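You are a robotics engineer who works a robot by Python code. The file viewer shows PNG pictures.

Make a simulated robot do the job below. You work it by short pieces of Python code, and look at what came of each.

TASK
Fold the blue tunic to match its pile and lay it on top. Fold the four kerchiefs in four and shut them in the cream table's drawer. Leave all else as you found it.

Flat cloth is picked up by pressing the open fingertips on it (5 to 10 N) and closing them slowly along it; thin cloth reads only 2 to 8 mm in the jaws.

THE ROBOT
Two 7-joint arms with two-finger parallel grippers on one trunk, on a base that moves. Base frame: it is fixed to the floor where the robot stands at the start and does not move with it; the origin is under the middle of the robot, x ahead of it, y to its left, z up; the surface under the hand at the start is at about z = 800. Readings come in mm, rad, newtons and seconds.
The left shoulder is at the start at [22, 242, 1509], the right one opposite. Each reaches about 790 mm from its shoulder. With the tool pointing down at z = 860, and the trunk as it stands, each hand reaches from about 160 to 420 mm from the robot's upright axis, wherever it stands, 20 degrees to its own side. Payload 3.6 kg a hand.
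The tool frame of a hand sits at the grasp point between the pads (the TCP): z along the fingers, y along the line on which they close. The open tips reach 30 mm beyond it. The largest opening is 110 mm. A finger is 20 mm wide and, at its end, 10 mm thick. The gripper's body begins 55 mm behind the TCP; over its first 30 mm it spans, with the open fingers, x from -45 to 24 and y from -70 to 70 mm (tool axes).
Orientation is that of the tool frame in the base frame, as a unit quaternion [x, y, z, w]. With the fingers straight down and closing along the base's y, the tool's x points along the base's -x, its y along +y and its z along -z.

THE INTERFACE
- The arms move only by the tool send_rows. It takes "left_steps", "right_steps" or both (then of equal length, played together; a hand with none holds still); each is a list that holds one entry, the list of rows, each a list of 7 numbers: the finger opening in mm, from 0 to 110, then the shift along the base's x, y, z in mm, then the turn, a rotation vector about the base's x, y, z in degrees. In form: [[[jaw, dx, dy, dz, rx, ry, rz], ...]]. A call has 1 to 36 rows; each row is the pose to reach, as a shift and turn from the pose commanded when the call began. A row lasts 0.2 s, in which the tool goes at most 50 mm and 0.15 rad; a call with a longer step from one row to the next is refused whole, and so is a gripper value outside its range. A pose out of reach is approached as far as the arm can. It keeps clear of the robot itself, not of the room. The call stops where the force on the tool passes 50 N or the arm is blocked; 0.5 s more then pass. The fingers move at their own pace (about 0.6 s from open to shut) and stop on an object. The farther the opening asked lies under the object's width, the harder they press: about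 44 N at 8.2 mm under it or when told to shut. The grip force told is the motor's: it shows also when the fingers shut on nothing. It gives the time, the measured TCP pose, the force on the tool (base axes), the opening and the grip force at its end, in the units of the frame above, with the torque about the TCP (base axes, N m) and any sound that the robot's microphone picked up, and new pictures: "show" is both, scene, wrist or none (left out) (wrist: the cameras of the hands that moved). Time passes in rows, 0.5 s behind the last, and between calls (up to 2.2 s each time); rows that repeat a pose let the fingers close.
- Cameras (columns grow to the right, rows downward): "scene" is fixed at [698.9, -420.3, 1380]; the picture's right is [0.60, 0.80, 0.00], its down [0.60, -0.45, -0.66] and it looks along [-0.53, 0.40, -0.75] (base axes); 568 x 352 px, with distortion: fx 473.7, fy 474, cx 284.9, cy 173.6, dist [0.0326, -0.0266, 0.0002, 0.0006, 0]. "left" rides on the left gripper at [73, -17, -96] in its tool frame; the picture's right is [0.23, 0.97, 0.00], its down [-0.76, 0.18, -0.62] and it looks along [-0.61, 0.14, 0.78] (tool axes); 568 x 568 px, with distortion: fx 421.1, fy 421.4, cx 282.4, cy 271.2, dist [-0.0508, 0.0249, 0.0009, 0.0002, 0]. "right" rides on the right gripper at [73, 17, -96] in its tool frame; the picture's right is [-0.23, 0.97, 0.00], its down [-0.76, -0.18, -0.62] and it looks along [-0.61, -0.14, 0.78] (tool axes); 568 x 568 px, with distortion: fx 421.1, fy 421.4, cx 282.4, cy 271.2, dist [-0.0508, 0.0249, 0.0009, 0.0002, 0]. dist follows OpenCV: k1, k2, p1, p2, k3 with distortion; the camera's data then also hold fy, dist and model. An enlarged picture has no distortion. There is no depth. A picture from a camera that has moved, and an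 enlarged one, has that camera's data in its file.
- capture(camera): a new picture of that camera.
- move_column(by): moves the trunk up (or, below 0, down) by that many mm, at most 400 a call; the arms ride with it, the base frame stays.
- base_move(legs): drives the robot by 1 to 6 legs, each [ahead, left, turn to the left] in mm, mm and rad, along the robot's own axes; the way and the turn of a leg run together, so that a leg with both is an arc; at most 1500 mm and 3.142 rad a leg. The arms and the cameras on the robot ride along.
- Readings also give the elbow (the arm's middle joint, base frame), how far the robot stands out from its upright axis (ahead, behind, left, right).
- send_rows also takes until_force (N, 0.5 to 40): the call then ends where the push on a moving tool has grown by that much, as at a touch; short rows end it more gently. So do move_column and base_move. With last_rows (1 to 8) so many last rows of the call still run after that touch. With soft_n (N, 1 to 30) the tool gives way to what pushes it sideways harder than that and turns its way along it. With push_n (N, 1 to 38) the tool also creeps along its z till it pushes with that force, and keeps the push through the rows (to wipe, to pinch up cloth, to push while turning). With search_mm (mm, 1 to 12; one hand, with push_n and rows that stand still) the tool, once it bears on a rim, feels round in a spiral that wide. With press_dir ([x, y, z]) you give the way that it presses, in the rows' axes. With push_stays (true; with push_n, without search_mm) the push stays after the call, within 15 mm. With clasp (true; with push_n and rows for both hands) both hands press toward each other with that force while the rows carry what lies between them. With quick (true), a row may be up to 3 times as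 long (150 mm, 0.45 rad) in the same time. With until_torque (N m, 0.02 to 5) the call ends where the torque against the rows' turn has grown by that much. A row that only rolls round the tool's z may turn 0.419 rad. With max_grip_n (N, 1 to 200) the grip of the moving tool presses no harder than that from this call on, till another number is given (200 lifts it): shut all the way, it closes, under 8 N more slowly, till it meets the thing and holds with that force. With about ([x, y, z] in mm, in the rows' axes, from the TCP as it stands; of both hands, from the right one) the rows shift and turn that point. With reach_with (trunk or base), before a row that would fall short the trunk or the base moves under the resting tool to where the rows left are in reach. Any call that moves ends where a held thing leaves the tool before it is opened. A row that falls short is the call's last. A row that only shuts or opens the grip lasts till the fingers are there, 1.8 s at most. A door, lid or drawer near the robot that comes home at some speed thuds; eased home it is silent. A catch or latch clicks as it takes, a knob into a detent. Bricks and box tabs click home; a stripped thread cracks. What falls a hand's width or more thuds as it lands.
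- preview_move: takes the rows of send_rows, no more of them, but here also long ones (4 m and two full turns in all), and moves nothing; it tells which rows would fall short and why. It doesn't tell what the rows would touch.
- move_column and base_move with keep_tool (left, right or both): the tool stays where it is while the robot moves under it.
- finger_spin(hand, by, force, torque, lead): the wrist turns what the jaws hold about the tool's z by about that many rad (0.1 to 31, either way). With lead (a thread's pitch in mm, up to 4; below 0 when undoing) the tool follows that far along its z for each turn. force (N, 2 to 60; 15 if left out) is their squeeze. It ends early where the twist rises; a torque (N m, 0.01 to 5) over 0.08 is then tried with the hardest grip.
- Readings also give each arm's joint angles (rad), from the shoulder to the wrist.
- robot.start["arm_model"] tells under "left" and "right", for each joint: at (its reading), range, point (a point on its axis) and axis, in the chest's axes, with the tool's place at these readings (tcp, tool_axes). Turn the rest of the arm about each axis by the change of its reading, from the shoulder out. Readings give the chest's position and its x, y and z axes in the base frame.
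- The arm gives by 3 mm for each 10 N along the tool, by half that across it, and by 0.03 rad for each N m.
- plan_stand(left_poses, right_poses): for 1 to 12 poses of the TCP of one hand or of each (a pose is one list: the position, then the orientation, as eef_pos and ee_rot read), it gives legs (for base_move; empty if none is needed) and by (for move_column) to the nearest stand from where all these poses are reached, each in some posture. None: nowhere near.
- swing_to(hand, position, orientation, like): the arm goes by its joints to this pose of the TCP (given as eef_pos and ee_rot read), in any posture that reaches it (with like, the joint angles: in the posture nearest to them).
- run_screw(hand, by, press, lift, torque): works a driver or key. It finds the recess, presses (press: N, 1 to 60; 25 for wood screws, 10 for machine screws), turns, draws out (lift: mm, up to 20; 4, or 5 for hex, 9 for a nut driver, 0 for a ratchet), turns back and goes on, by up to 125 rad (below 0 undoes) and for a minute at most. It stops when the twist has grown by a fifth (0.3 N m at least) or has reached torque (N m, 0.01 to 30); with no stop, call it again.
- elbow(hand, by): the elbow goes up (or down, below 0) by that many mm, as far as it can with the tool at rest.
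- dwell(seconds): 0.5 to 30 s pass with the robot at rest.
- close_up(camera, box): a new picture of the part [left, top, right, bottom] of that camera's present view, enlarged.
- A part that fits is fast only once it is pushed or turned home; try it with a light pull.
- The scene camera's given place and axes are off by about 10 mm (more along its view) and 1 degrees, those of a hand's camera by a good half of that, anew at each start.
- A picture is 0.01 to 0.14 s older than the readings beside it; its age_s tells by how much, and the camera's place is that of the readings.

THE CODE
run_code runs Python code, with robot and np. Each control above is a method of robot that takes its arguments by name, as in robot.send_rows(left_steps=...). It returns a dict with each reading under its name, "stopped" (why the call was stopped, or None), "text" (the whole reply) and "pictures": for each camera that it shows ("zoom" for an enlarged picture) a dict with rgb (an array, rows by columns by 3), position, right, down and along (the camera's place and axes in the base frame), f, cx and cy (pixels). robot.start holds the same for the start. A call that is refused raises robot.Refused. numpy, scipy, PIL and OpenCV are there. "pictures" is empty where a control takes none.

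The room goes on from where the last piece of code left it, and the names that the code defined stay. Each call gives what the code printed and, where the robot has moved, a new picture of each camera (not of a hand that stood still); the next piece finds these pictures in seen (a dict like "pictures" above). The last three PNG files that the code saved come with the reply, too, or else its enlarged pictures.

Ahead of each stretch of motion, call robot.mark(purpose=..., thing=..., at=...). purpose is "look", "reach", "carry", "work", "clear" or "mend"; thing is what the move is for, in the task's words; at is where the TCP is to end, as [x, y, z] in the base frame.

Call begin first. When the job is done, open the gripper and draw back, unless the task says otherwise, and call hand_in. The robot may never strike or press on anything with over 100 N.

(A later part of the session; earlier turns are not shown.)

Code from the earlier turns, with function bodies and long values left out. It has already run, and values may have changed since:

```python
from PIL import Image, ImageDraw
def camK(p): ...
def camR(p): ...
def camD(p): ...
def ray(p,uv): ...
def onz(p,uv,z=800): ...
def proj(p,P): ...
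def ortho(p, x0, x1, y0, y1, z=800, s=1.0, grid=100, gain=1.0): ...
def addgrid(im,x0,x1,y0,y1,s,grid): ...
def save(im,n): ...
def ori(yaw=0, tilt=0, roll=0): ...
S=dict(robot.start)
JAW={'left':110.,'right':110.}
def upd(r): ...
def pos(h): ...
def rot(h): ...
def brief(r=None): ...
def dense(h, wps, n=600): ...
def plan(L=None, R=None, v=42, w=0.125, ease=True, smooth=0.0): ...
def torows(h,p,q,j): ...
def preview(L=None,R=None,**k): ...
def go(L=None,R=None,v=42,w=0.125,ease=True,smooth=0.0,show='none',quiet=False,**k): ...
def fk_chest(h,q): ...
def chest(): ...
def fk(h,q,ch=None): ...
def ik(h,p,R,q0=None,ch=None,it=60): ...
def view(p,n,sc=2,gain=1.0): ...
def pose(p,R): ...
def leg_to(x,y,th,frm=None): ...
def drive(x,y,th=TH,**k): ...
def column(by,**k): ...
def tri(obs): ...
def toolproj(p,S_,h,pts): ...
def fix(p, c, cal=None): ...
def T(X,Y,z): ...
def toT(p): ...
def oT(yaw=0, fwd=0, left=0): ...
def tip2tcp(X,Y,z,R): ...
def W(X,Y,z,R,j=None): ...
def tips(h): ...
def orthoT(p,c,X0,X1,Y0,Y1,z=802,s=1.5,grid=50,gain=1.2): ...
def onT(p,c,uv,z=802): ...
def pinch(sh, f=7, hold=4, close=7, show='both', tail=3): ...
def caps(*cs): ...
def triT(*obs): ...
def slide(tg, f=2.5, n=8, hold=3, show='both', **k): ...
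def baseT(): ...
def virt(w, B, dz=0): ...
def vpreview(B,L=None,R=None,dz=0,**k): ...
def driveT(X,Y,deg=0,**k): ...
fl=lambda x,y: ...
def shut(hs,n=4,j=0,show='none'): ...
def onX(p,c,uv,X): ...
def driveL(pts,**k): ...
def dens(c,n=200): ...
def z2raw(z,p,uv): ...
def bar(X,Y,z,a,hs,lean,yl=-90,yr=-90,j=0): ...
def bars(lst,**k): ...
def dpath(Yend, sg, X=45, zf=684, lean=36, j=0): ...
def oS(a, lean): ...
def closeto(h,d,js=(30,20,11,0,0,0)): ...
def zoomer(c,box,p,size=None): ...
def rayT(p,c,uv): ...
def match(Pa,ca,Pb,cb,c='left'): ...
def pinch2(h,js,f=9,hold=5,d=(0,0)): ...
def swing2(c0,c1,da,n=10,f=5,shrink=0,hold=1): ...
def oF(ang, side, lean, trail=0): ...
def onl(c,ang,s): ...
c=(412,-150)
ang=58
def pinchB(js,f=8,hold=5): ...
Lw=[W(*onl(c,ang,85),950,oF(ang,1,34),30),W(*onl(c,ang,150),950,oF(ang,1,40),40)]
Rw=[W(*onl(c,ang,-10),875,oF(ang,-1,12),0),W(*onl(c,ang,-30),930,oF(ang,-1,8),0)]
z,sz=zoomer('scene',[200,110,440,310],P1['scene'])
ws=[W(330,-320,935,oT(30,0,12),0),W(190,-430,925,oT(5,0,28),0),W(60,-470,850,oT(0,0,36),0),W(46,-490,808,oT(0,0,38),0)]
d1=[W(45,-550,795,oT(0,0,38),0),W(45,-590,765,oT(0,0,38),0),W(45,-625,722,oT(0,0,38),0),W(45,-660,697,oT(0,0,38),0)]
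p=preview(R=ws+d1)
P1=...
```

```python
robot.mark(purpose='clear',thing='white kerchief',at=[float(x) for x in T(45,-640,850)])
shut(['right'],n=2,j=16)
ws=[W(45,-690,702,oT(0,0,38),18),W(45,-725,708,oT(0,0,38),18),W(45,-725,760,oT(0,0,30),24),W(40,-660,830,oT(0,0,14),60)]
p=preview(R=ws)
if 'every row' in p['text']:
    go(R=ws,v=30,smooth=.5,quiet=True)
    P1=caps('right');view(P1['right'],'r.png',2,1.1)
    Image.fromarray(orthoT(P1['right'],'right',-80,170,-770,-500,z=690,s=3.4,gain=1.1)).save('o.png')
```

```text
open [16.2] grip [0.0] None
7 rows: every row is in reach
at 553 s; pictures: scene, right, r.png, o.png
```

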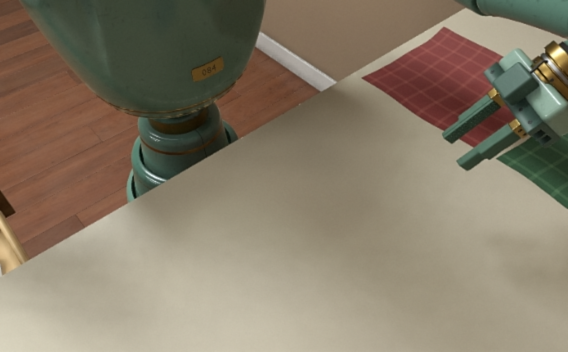

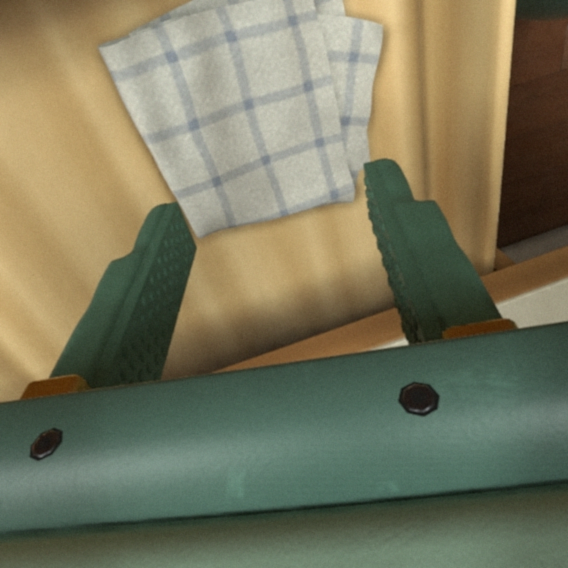

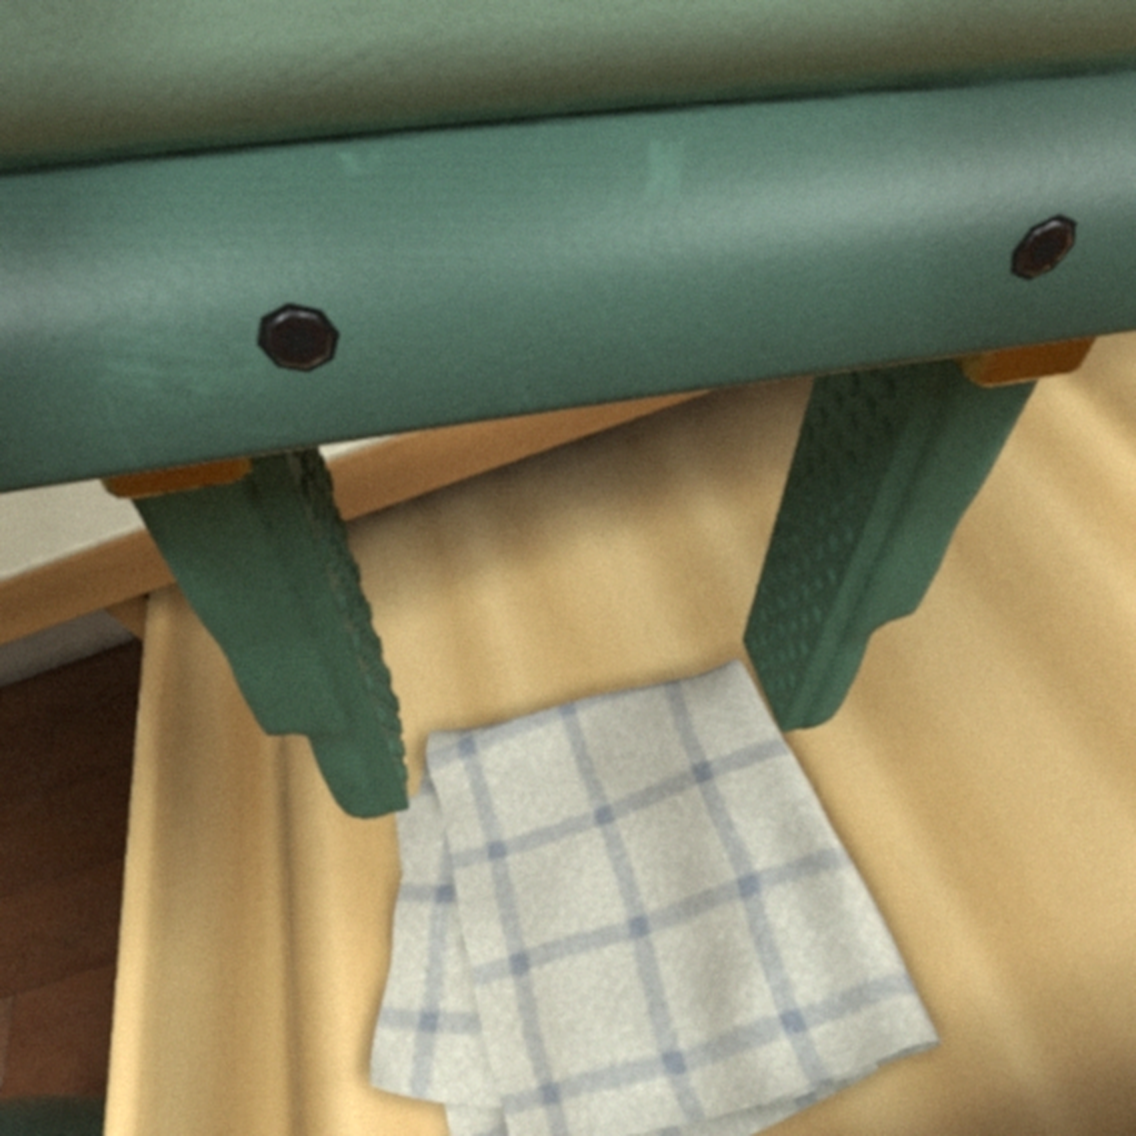

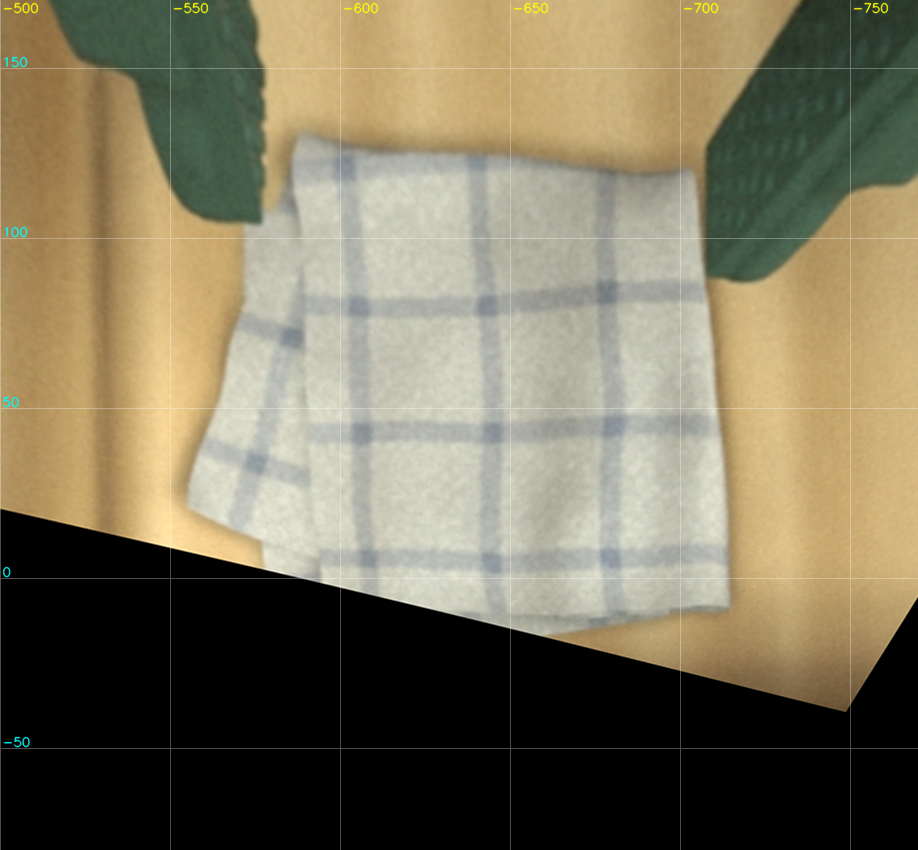

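```python
P=caps()
view(P['scene'],'s.png',2,1.1);view(P['left'],'l.png',1,1.1);view(P['right'],'r.png',1,1.1)
print(baseT(),tips('left'),tips('right'),JAW)
```

```text
[ -43.1  -143.4    -0.48] [491.  -21.7 949.8] [  40.2 -659.9  829.5] {'left': 40.0, 'right': 60.0}
at 553 s; pictures: s.png, l.png, r.png
```

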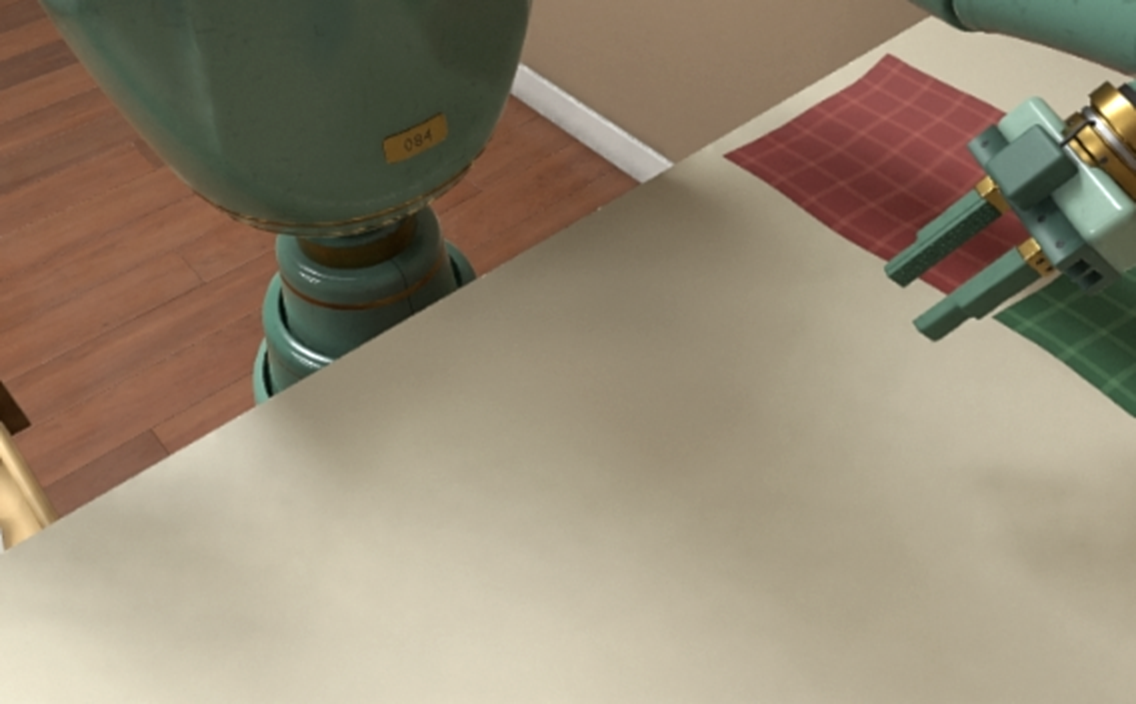

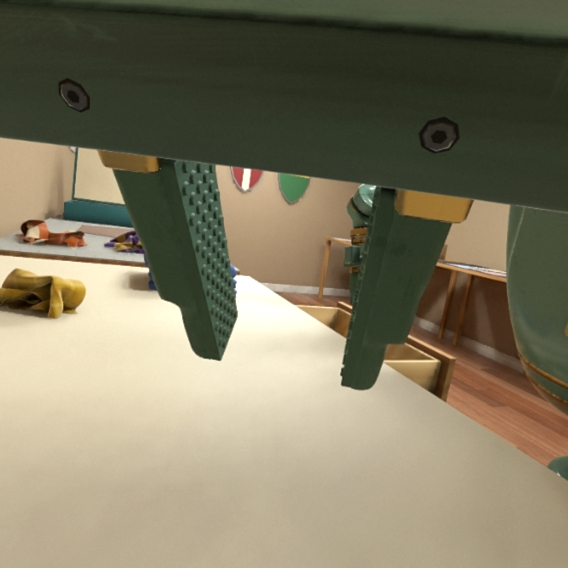

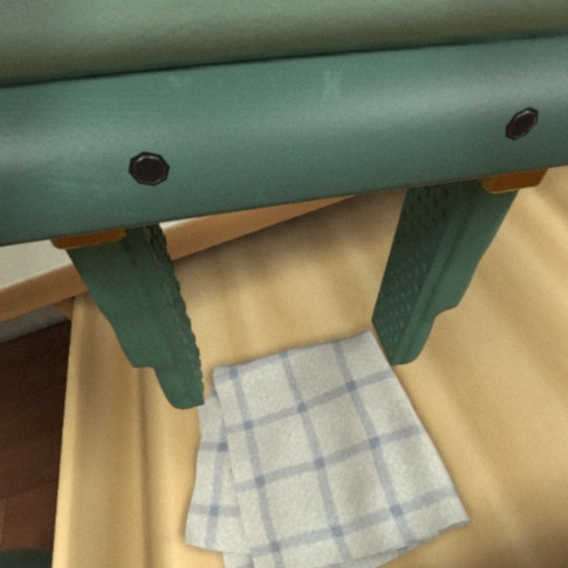

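```python
im=orthoT(P['right'],'right',-80,170,-780,-500,z=686,s=3.5,grid=50,gain=1.1)
print(type(im))
(im if hasattr(im,'save') else Image.fromarray(im)).save('o.png')
```

```text
<class 'numpy.ndarray'>
at 553 s; pictures: o.png
```

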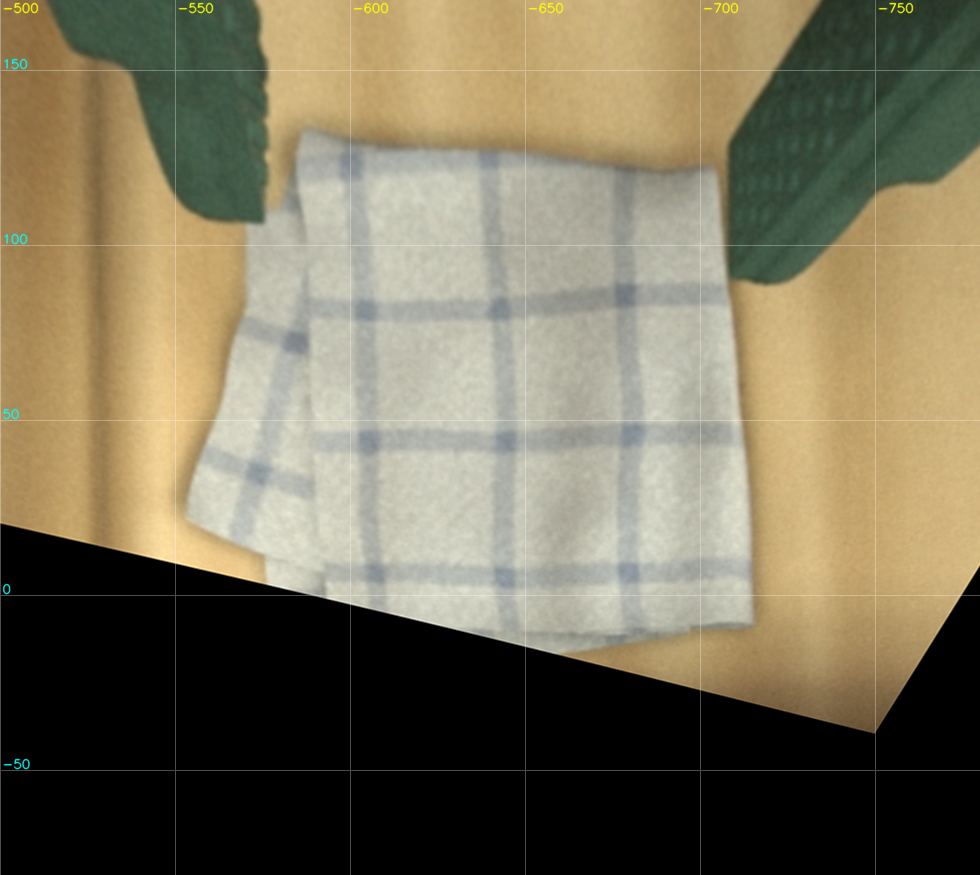

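```python
robot.mark(purpose='mend',thing='white kerchief',at=[float(x) for x in T(10,-600,830)])
r=go(R=[W(5,-610,800,oT(0,-8,8),30)],v=30)
p=caps('right')['right'];view(p,'r.png',2,1.1)
Image.fromarray(orthoT(p,'right',-80,170,-780,-500,z=686,s=3.5,grid=50,gain=1.1)).save('o.png')
```

```text
t 553.9 stopped: None
  left [500.4, 24.2, 972.8] zxy [-118.7    0.   -40.1] open 38.6 F [0.6, -0.4, 0.2] q [1.127, 0.314, -0.616, 1.045, 2.374, -2.447, -0.621]
  right [45.5, -612.2, 829.6] zxy [3.6 8.1 7.8] open 30.4 F [0.2, -0.2, 0.3] q [1.689, 2.395, -2.346, 2.22, 1.555, -1.314, 0.265]
  base [-34.5, -145.7, 0.051] chest [11.9, -143.3, 1212.1] col [-326.0, 437.0]
  | right joints allow a turn about the tool's z of: [2.618, -3.142]
at 554 s; pictures: scene, right, r.png, o.png
```

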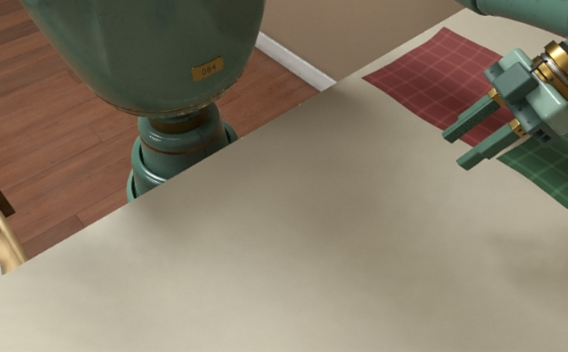

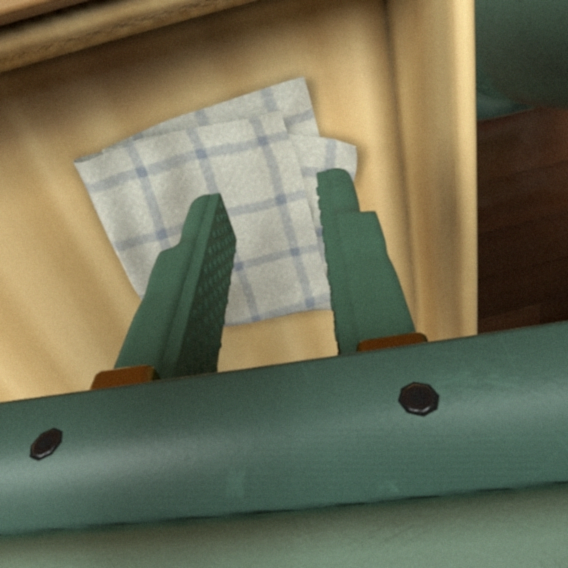

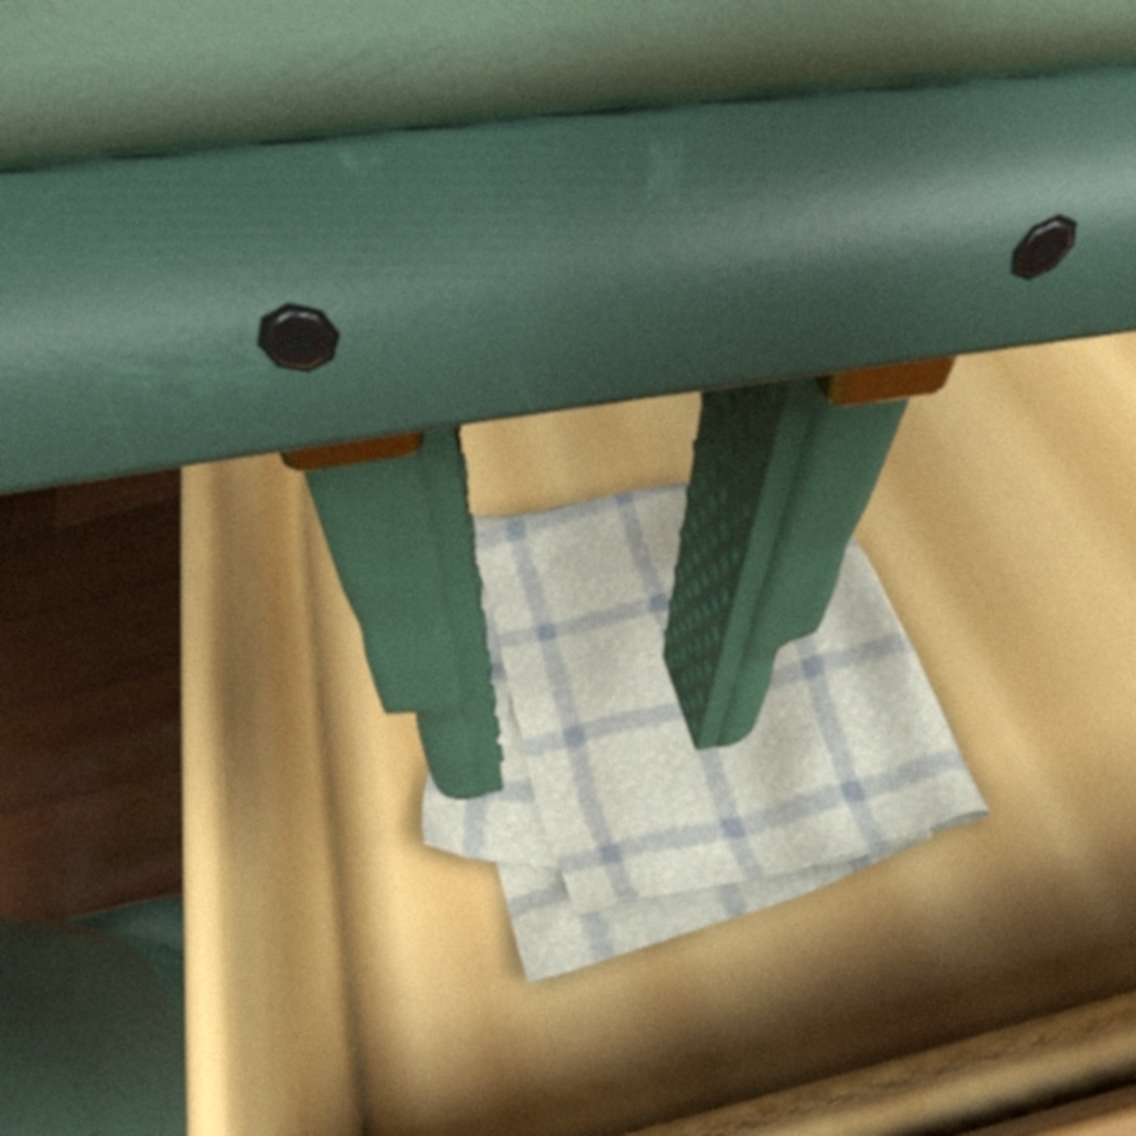

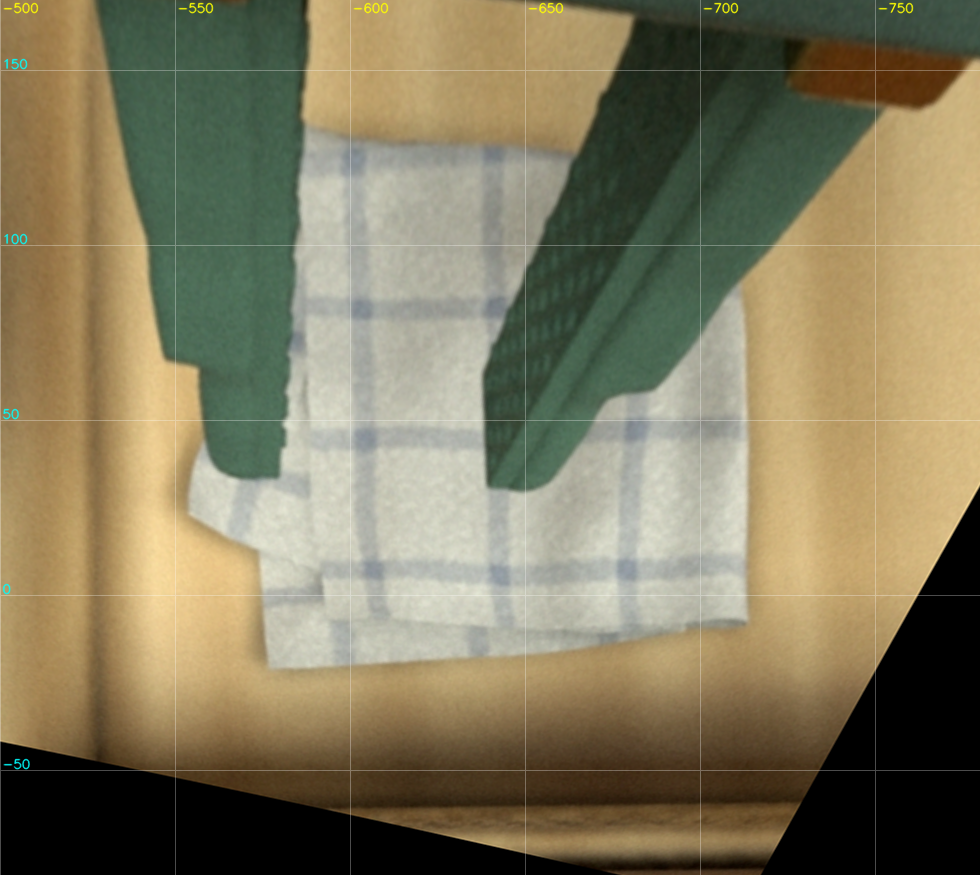

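```python
robot.mark(purpose='mend',thing='white kerchief',at=[float(x) for x in tip2tcp(32,-554,684,oT(0,0,12))])
r=go(R=[W(28,-572,760,oT(0,0,12),4),W(32,-555,698,oT(0,0,12),4)],v=28,smooth=0.7)
p=caps('right')['right'];view(p,'r.png',2,1.1)
Image.fromarray(orthoT(p,'right',-50,110,-660,-500,z=684,s=5,grid=25,gain=1.1)).save('o.png');print(tips('right'))
```

```text
t 556.0 stopped: None
  left [500.5, 24.2, 972.7] zxy [-118.7    0.   -40.1] open 38.6 F [0.6, -0.5, 0.2] q [1.126, 0.311, -0.614, 1.042, 2.37, -2.447, -0.623]
  right [65.5, -559.1, 726.9] zxy [ 3.3 11.6  0.1] open 4.9 F [-0.2, -0.2, 0.3] q [1.183, 1.595, -2.573, 2.028, 0.323, -0.29, 1.389]
  base [-34.5, -145.7, 0.051] chest [11.6, -143.4, 1213.0] col [-326.0, 437.0]
  | right joints allow a turn about the tool's z of: [1.571, -4.363]
[  32.2 -556.   697.5]
at 556 s; pictures: scene, right, r.png, o.png
```

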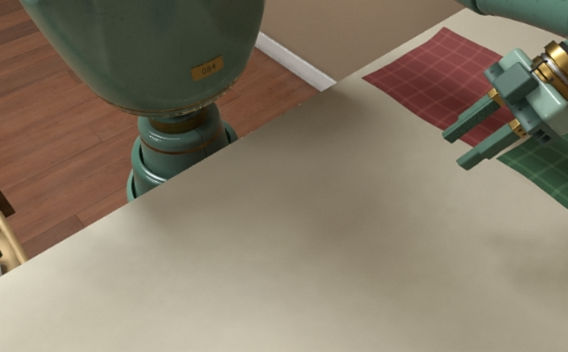

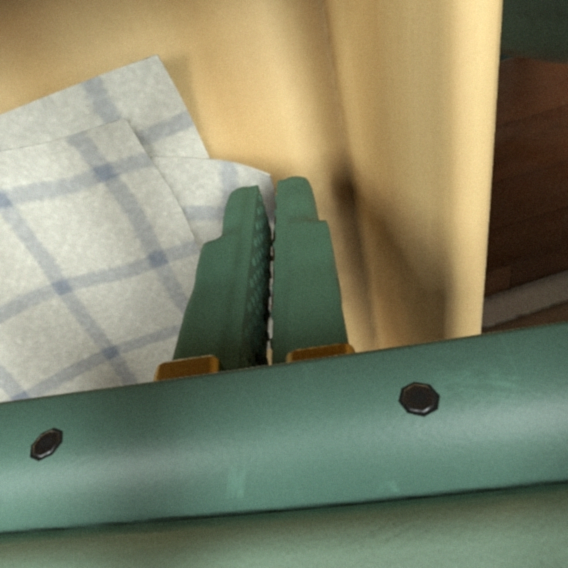

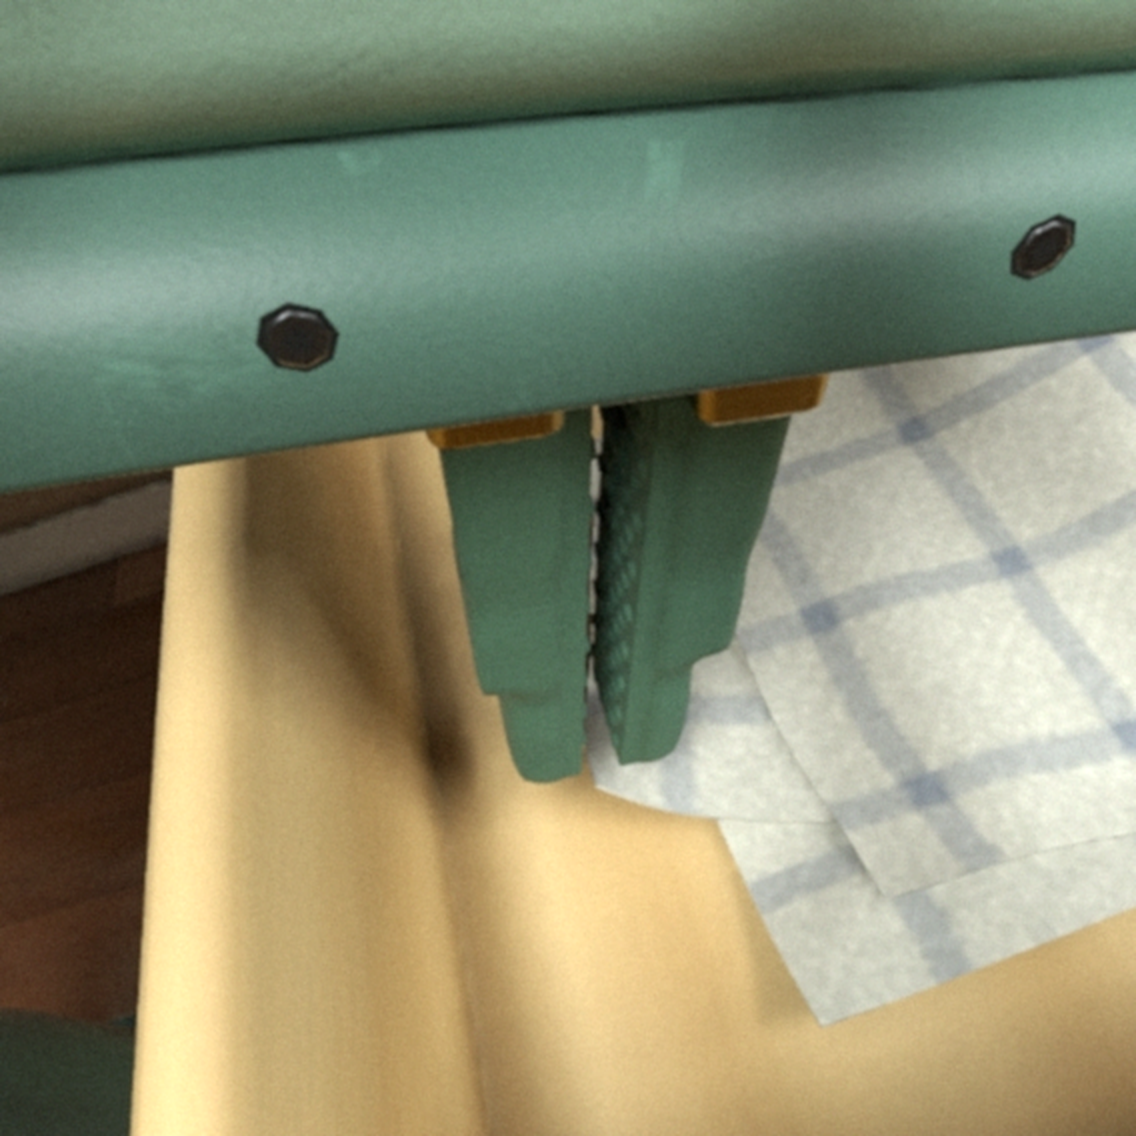

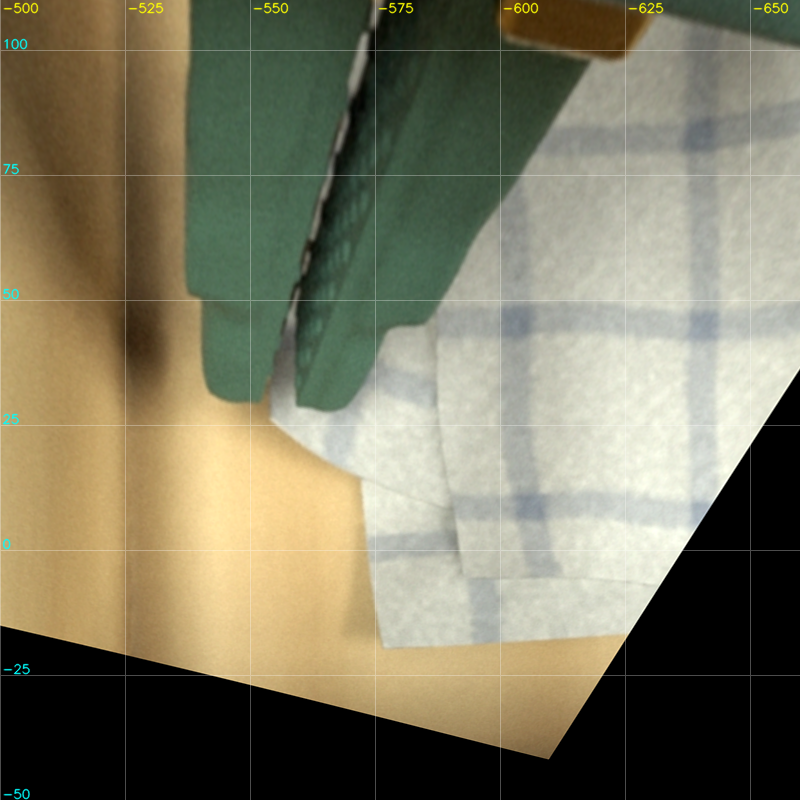

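```python
r=go(R=[W(32,-554,687.5,oT(0,0,12),4)],v=20,quiet=True)
r=slide({'right':(-30,-9,0,None)},f=3,n=7,hold=4,show='none',press_dir=[0,0,-1])
p=caps('right')['right'];view(p,'r.png',2,1.1)
Image.fromarray(orthoT(p,'right',-50,110,-660,-500,z=684,s=5,grid=25,gain=1.1)).save('o.png');print(tips('right'))
```

```text
t 559.3 stopped: None
  left [500.6, 24.4, 972.5] zxy [-118.5    0.1  -40.1] open 38.6 F [0.4, -0.4, 0.3] q [1.126, 0.311, -0.614, 1.042, 2.37, -2.447, -0.623]
  right [35.9, -568.3, 710.9] zxy [ 3.4 11.9 -0.2] open 4.1 F [0.1, 0.2, 0.8] q [0.904, 1.525, -2.436, 1.95, -0.372, -0.257, 2.075]
  base [-34.5, -145.7, 0.051] chest [11.7, -143.3, 1213.0] col [-326.0, 437.0]
  | right joints allow a turn about the tool's z of: [1.047, -5.061]
  tips [[2.3, -563.2, 681.5]]
[   2.3 -563.2  681.5]
at 559 s; pictures: scene, right, r.png, o.png
```

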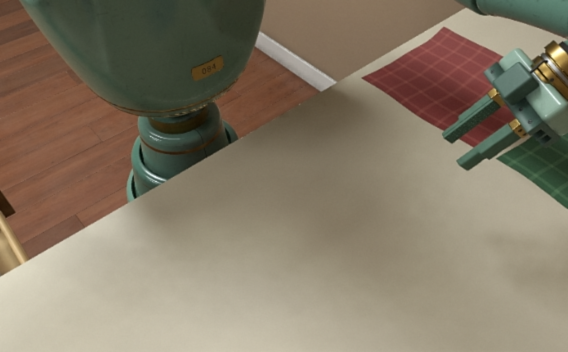

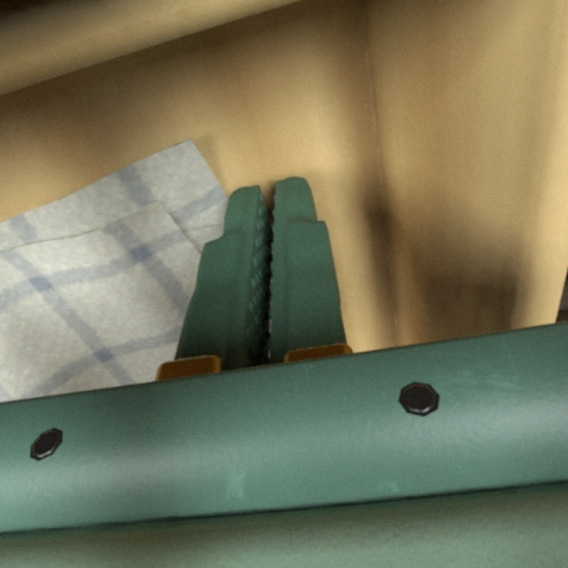

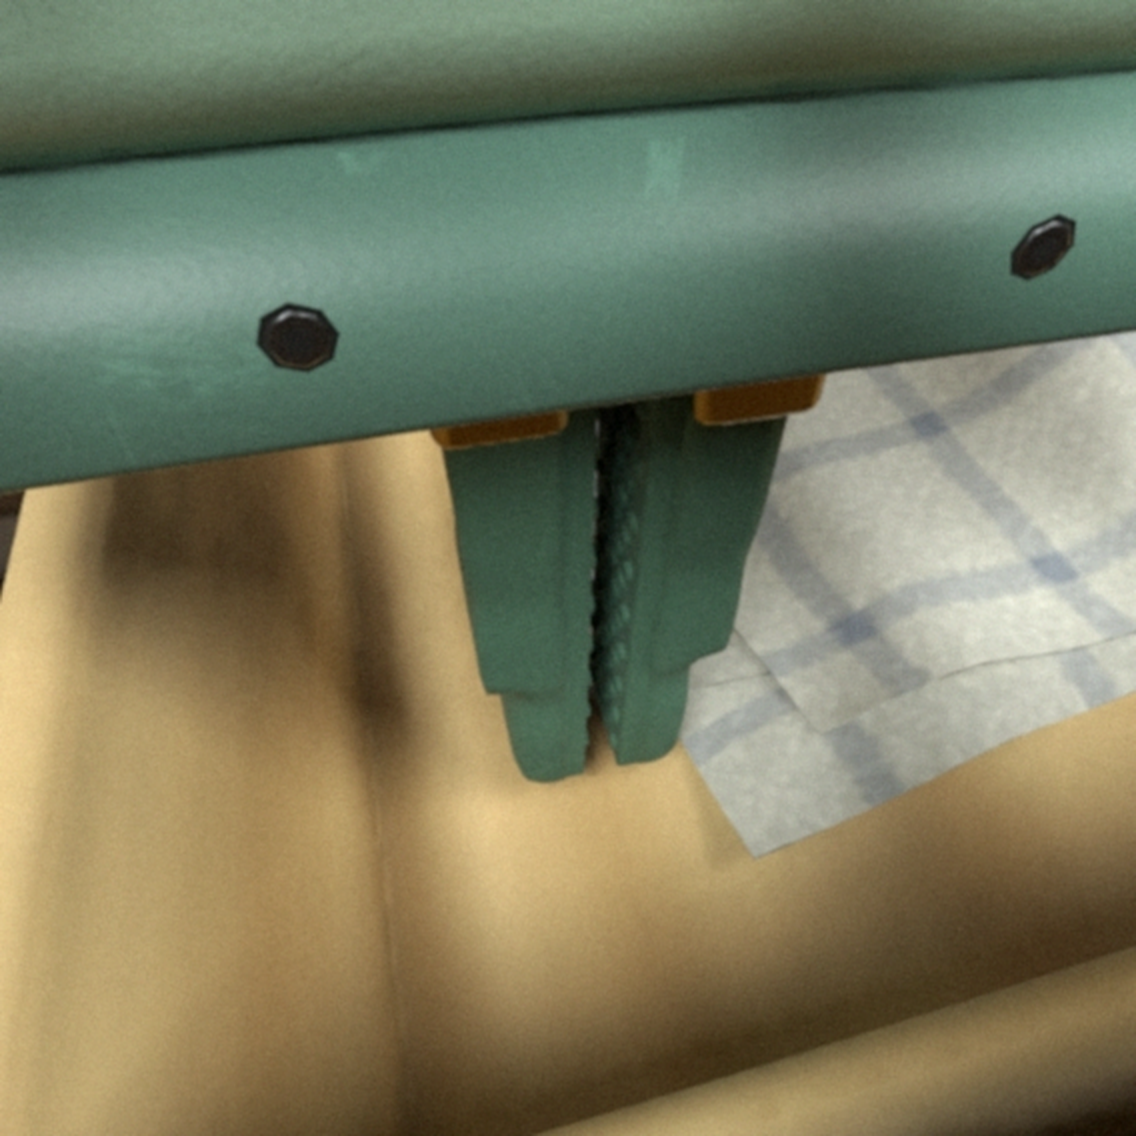

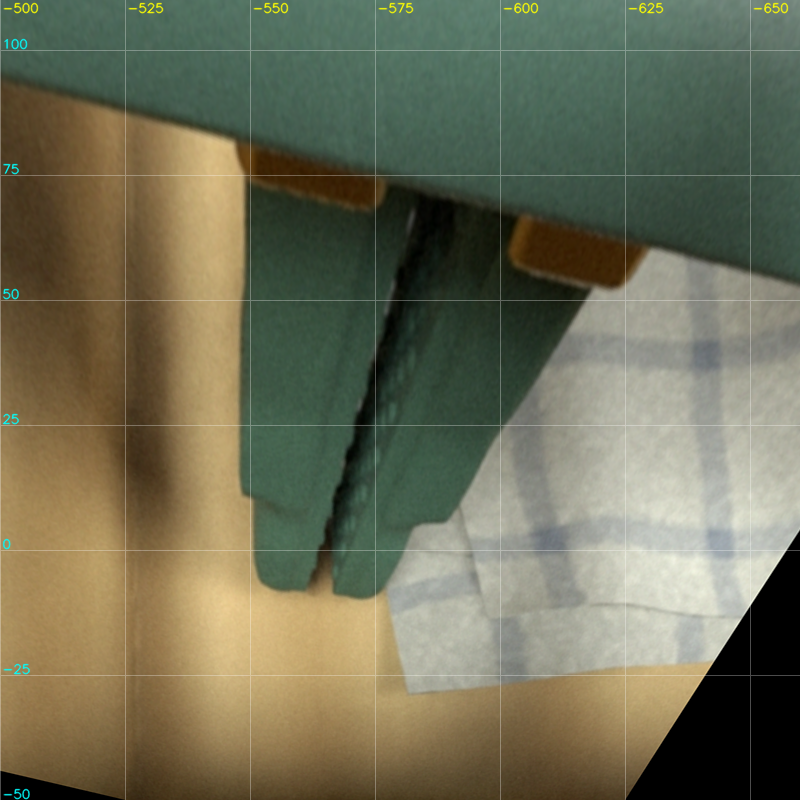

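```python
robot.mark(purpose='clear',thing='white kerchief',at=[float(x) for x in T(30,-600,860)])
r=go(R=[W(2,-563,705,oT(0,0,12),4),W(20,-600,825,oT(0,-6,6),70)],v=36,smooth=0.5)
p=caps('right')['right'];view(p,'r.png',2,1.1)
Image.fromarray(orthoT(p,'right',-80,170,-780,-500,z=686,s=3.5,grid=50,gain=1.1)).save('o.png')
```

```text
t 561.5 stopped: None
  left [500.5, 24.2, 972.7] zxy [-118.7    0.1  -40. ] open 38.6 F [0.5, -0.5, 0.4] q [1.127, 0.314, -0.621, 1.045, 2.374, -2.443, -0.625]
  right [58.0, -600.8, 853.5] zxy [3.4 6.  6. ] open 69.9 F [-0.2, 0.0, 0.3] q [0.171, 2.04, -1.518, 2.328, 0.922, -0.304, 0.85]
  base [-34.5, -145.7, 0.051] chest [12.0, -143.4, 1212.1] col [-326.0, 437.0]
  | right joints allow a turn about the tool's z of: [2.443, -6.283]
at 562 s; pictures: scene, right, r.png, o.png
```

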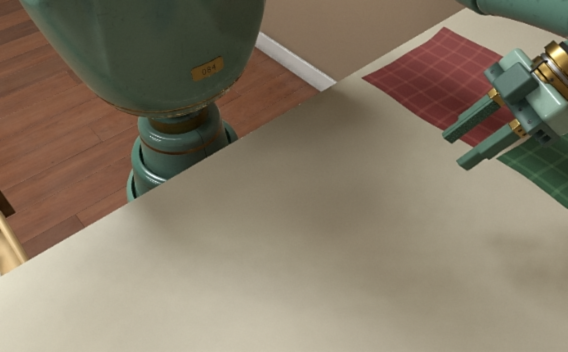

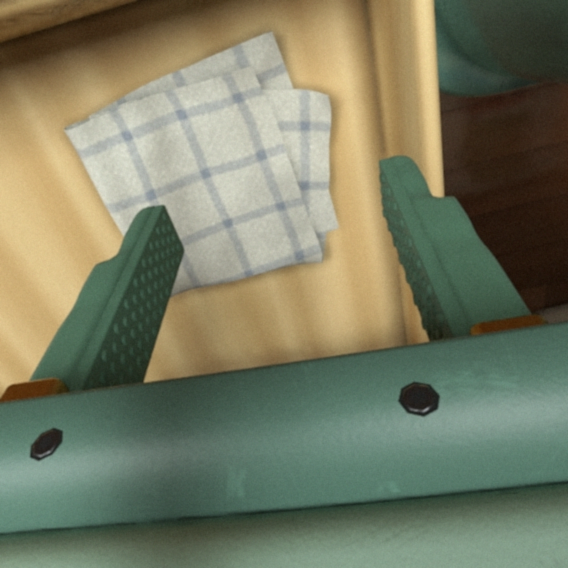

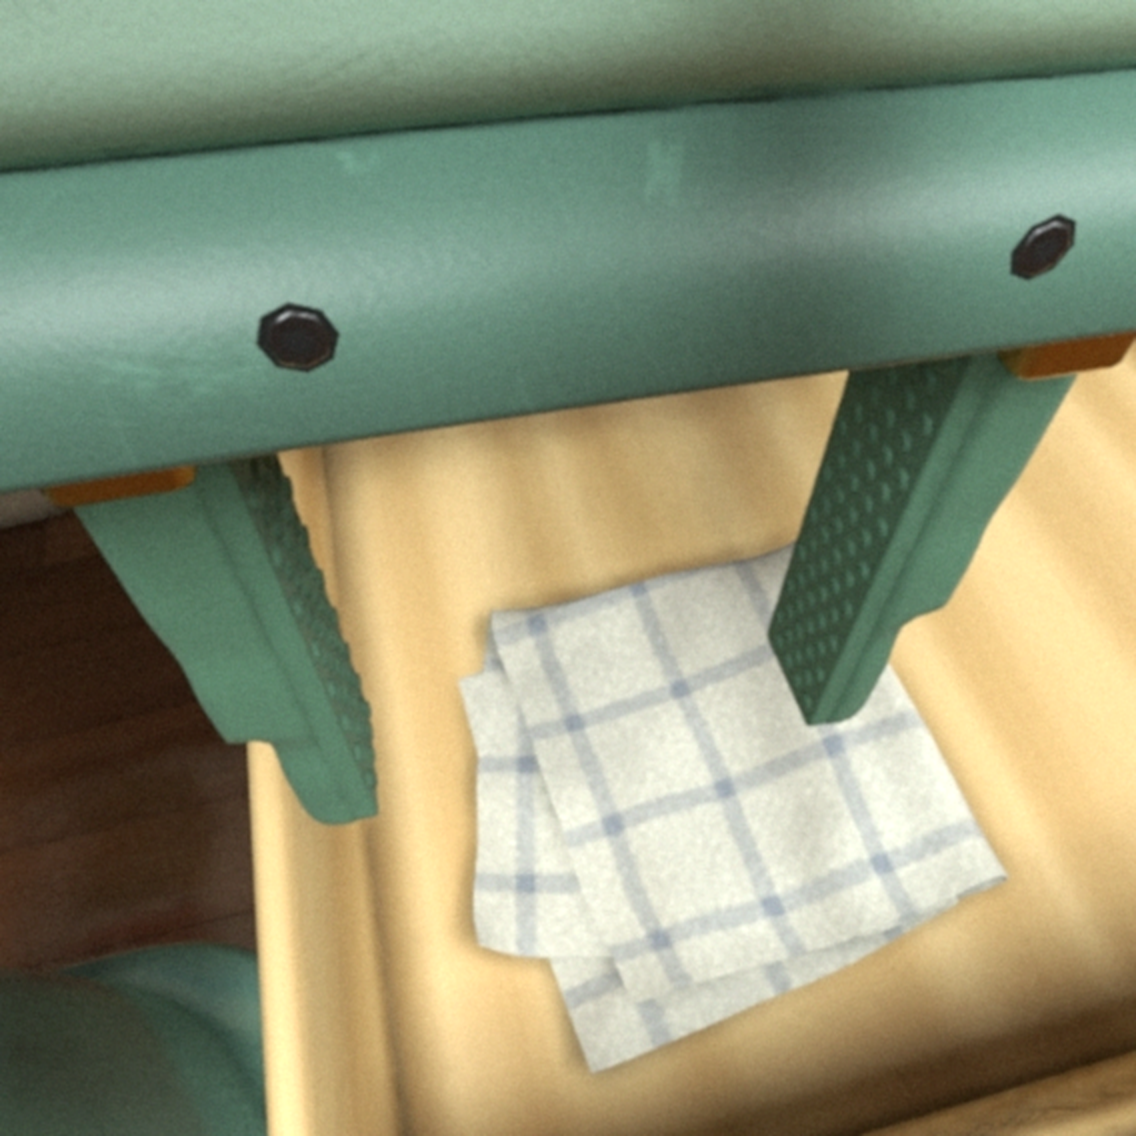

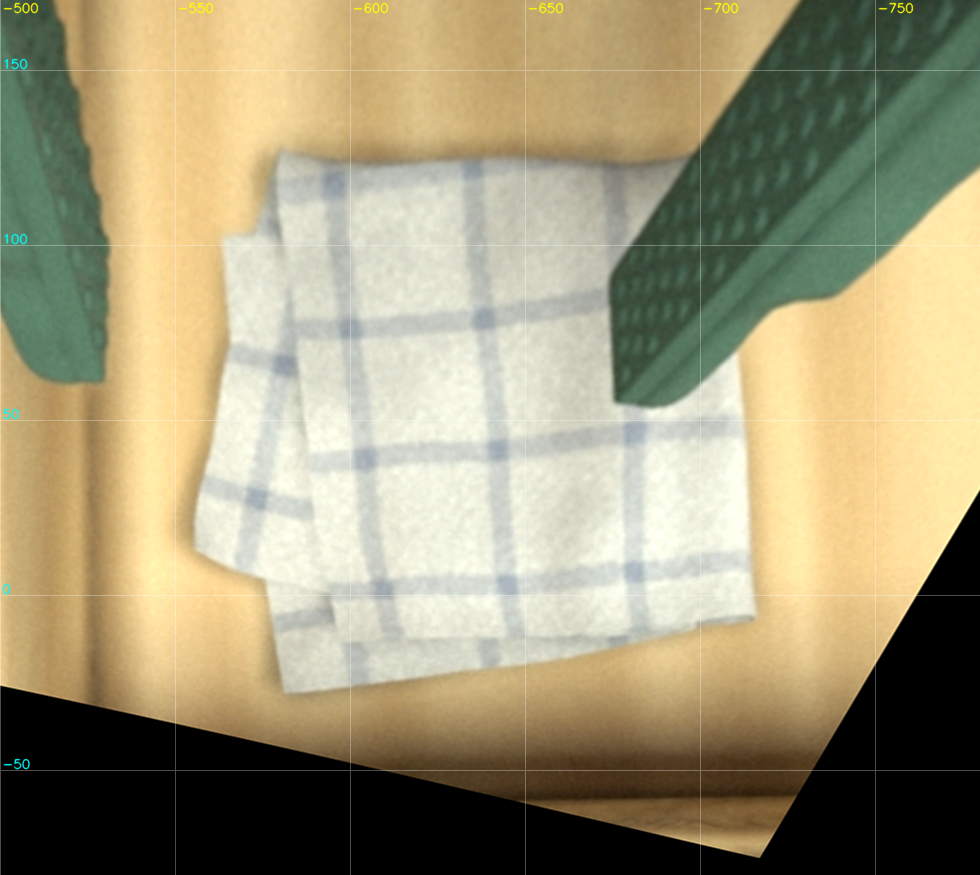

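```python
B=(-20,-280,15)
wr=virt(W(520,-575,960,oT(0,12,0),60),B)
print(toT(wr[0]))
Rw=[W(120,-560,900,oT(-5,0,4),60),wr]
wl=virt(W(400,-45,1000,oT(-120,0,-50),40),B);print(toT(wl[0]))
p=preview(R=Rw)
vpreview(B,R=[W(520,-575,960,oT(0,12,0),60),W(600,-580,803,oT(0,20,0),32)]);
```

```text
[ 392.6 -570.1  989.3]
[ 430.5   -6.9 1019.3]
11 rows: right hand would fall short: row 4 (row 4: joint 4 at its end (1 is at the shoulder); short by 30.0 mm and 0.035 rad; another posture of the arm reaches the last pose; with reach_with the robot looks for a place from which the rows are in reach)
15 rows: every row is in reach
at 562 s; pictures: scene
```

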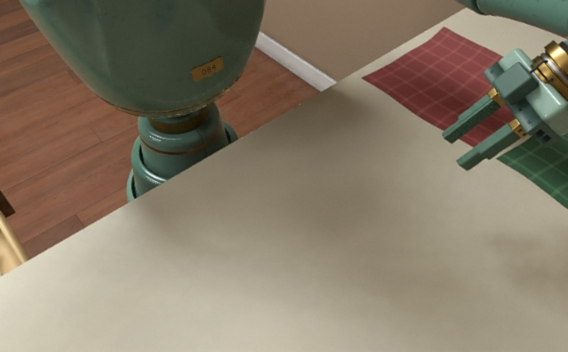

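```python
wr=virt(W(520,-575,950,oT(0,12,0),60),B)
Rw=[W(170,-620,860,oT(-5,0,2),60),W(290,-600,915,oT(-10,6,0),60),wr]
p=preview(R=Rw)
if 'every row' in p['text']:
    robot.mark(purpose='reach',thing='yellow kerchief',at=[float(x) for x in T(520,-575,980)])
    r=go(R=Rw,smooth=1.0)
    r=driveT(*B)
    print(tips('right'),tips('left'))
    P=caps();view(P['right'],'r.png',2,1.1)
    Image.fromarray(orthoT(P['right'],'right',520,890,-800,-450,z=808,s=2.8,grid=50,gain=1.1)).save('o.png')
```

```text
11 rows: every row is in reach
t 564.1 stopped: None
  left [500.7, 24.1, 972.3] zxy [-118.5    0.1  -40.2] open 38.6 F [0.7, -0.4, 0.2] q [1.127, 0.314, -0.62, 1.045, 2.372, -2.442, -0.625]
  right [426.4, -544.6, 978.8] zxy [-12.2   0.2 -11.6] open 60.9 F [-0.4, -0.1, 0.1] q [-0.45, 2.246, 0.017, 1.977, 1.941, -0.761, 1.086]
  base [-34.5, -145.7, 0.051] chest [12.3, -143.3, 1212.3] col [-326.0, 437.0]
  | right joints allow a turn about the tool's z of: [2.269, -4.189]
t 565.6 stopped: None
  left [467.0, 27.5, 972.5] zxy [-103.     0.1  -40.1] open 38.6 F [0.6, 0.0, 0.0] q [1.127, 0.314, -0.62, 1.045, 2.372, -2.442, -0.625]
  right [547.5, -540.8, 979.5] zxy [  3.5   0.3 -11.7] open 60.9 F [-0.1, -0.2, 0.8] q [-0.449, 2.244, 0.016, 1.977, 1.939, -0.759, 1.084]
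  base [-4.6, -279.1, 0.321] chest [41.0, -264.6, 1212.2] col [-326.0, 437.0]
[ 520.6 -572.1  950.1] [462.4 -18.8 949.6]
at 566 s; pictures: scene, right, left, r.png, o.png
```

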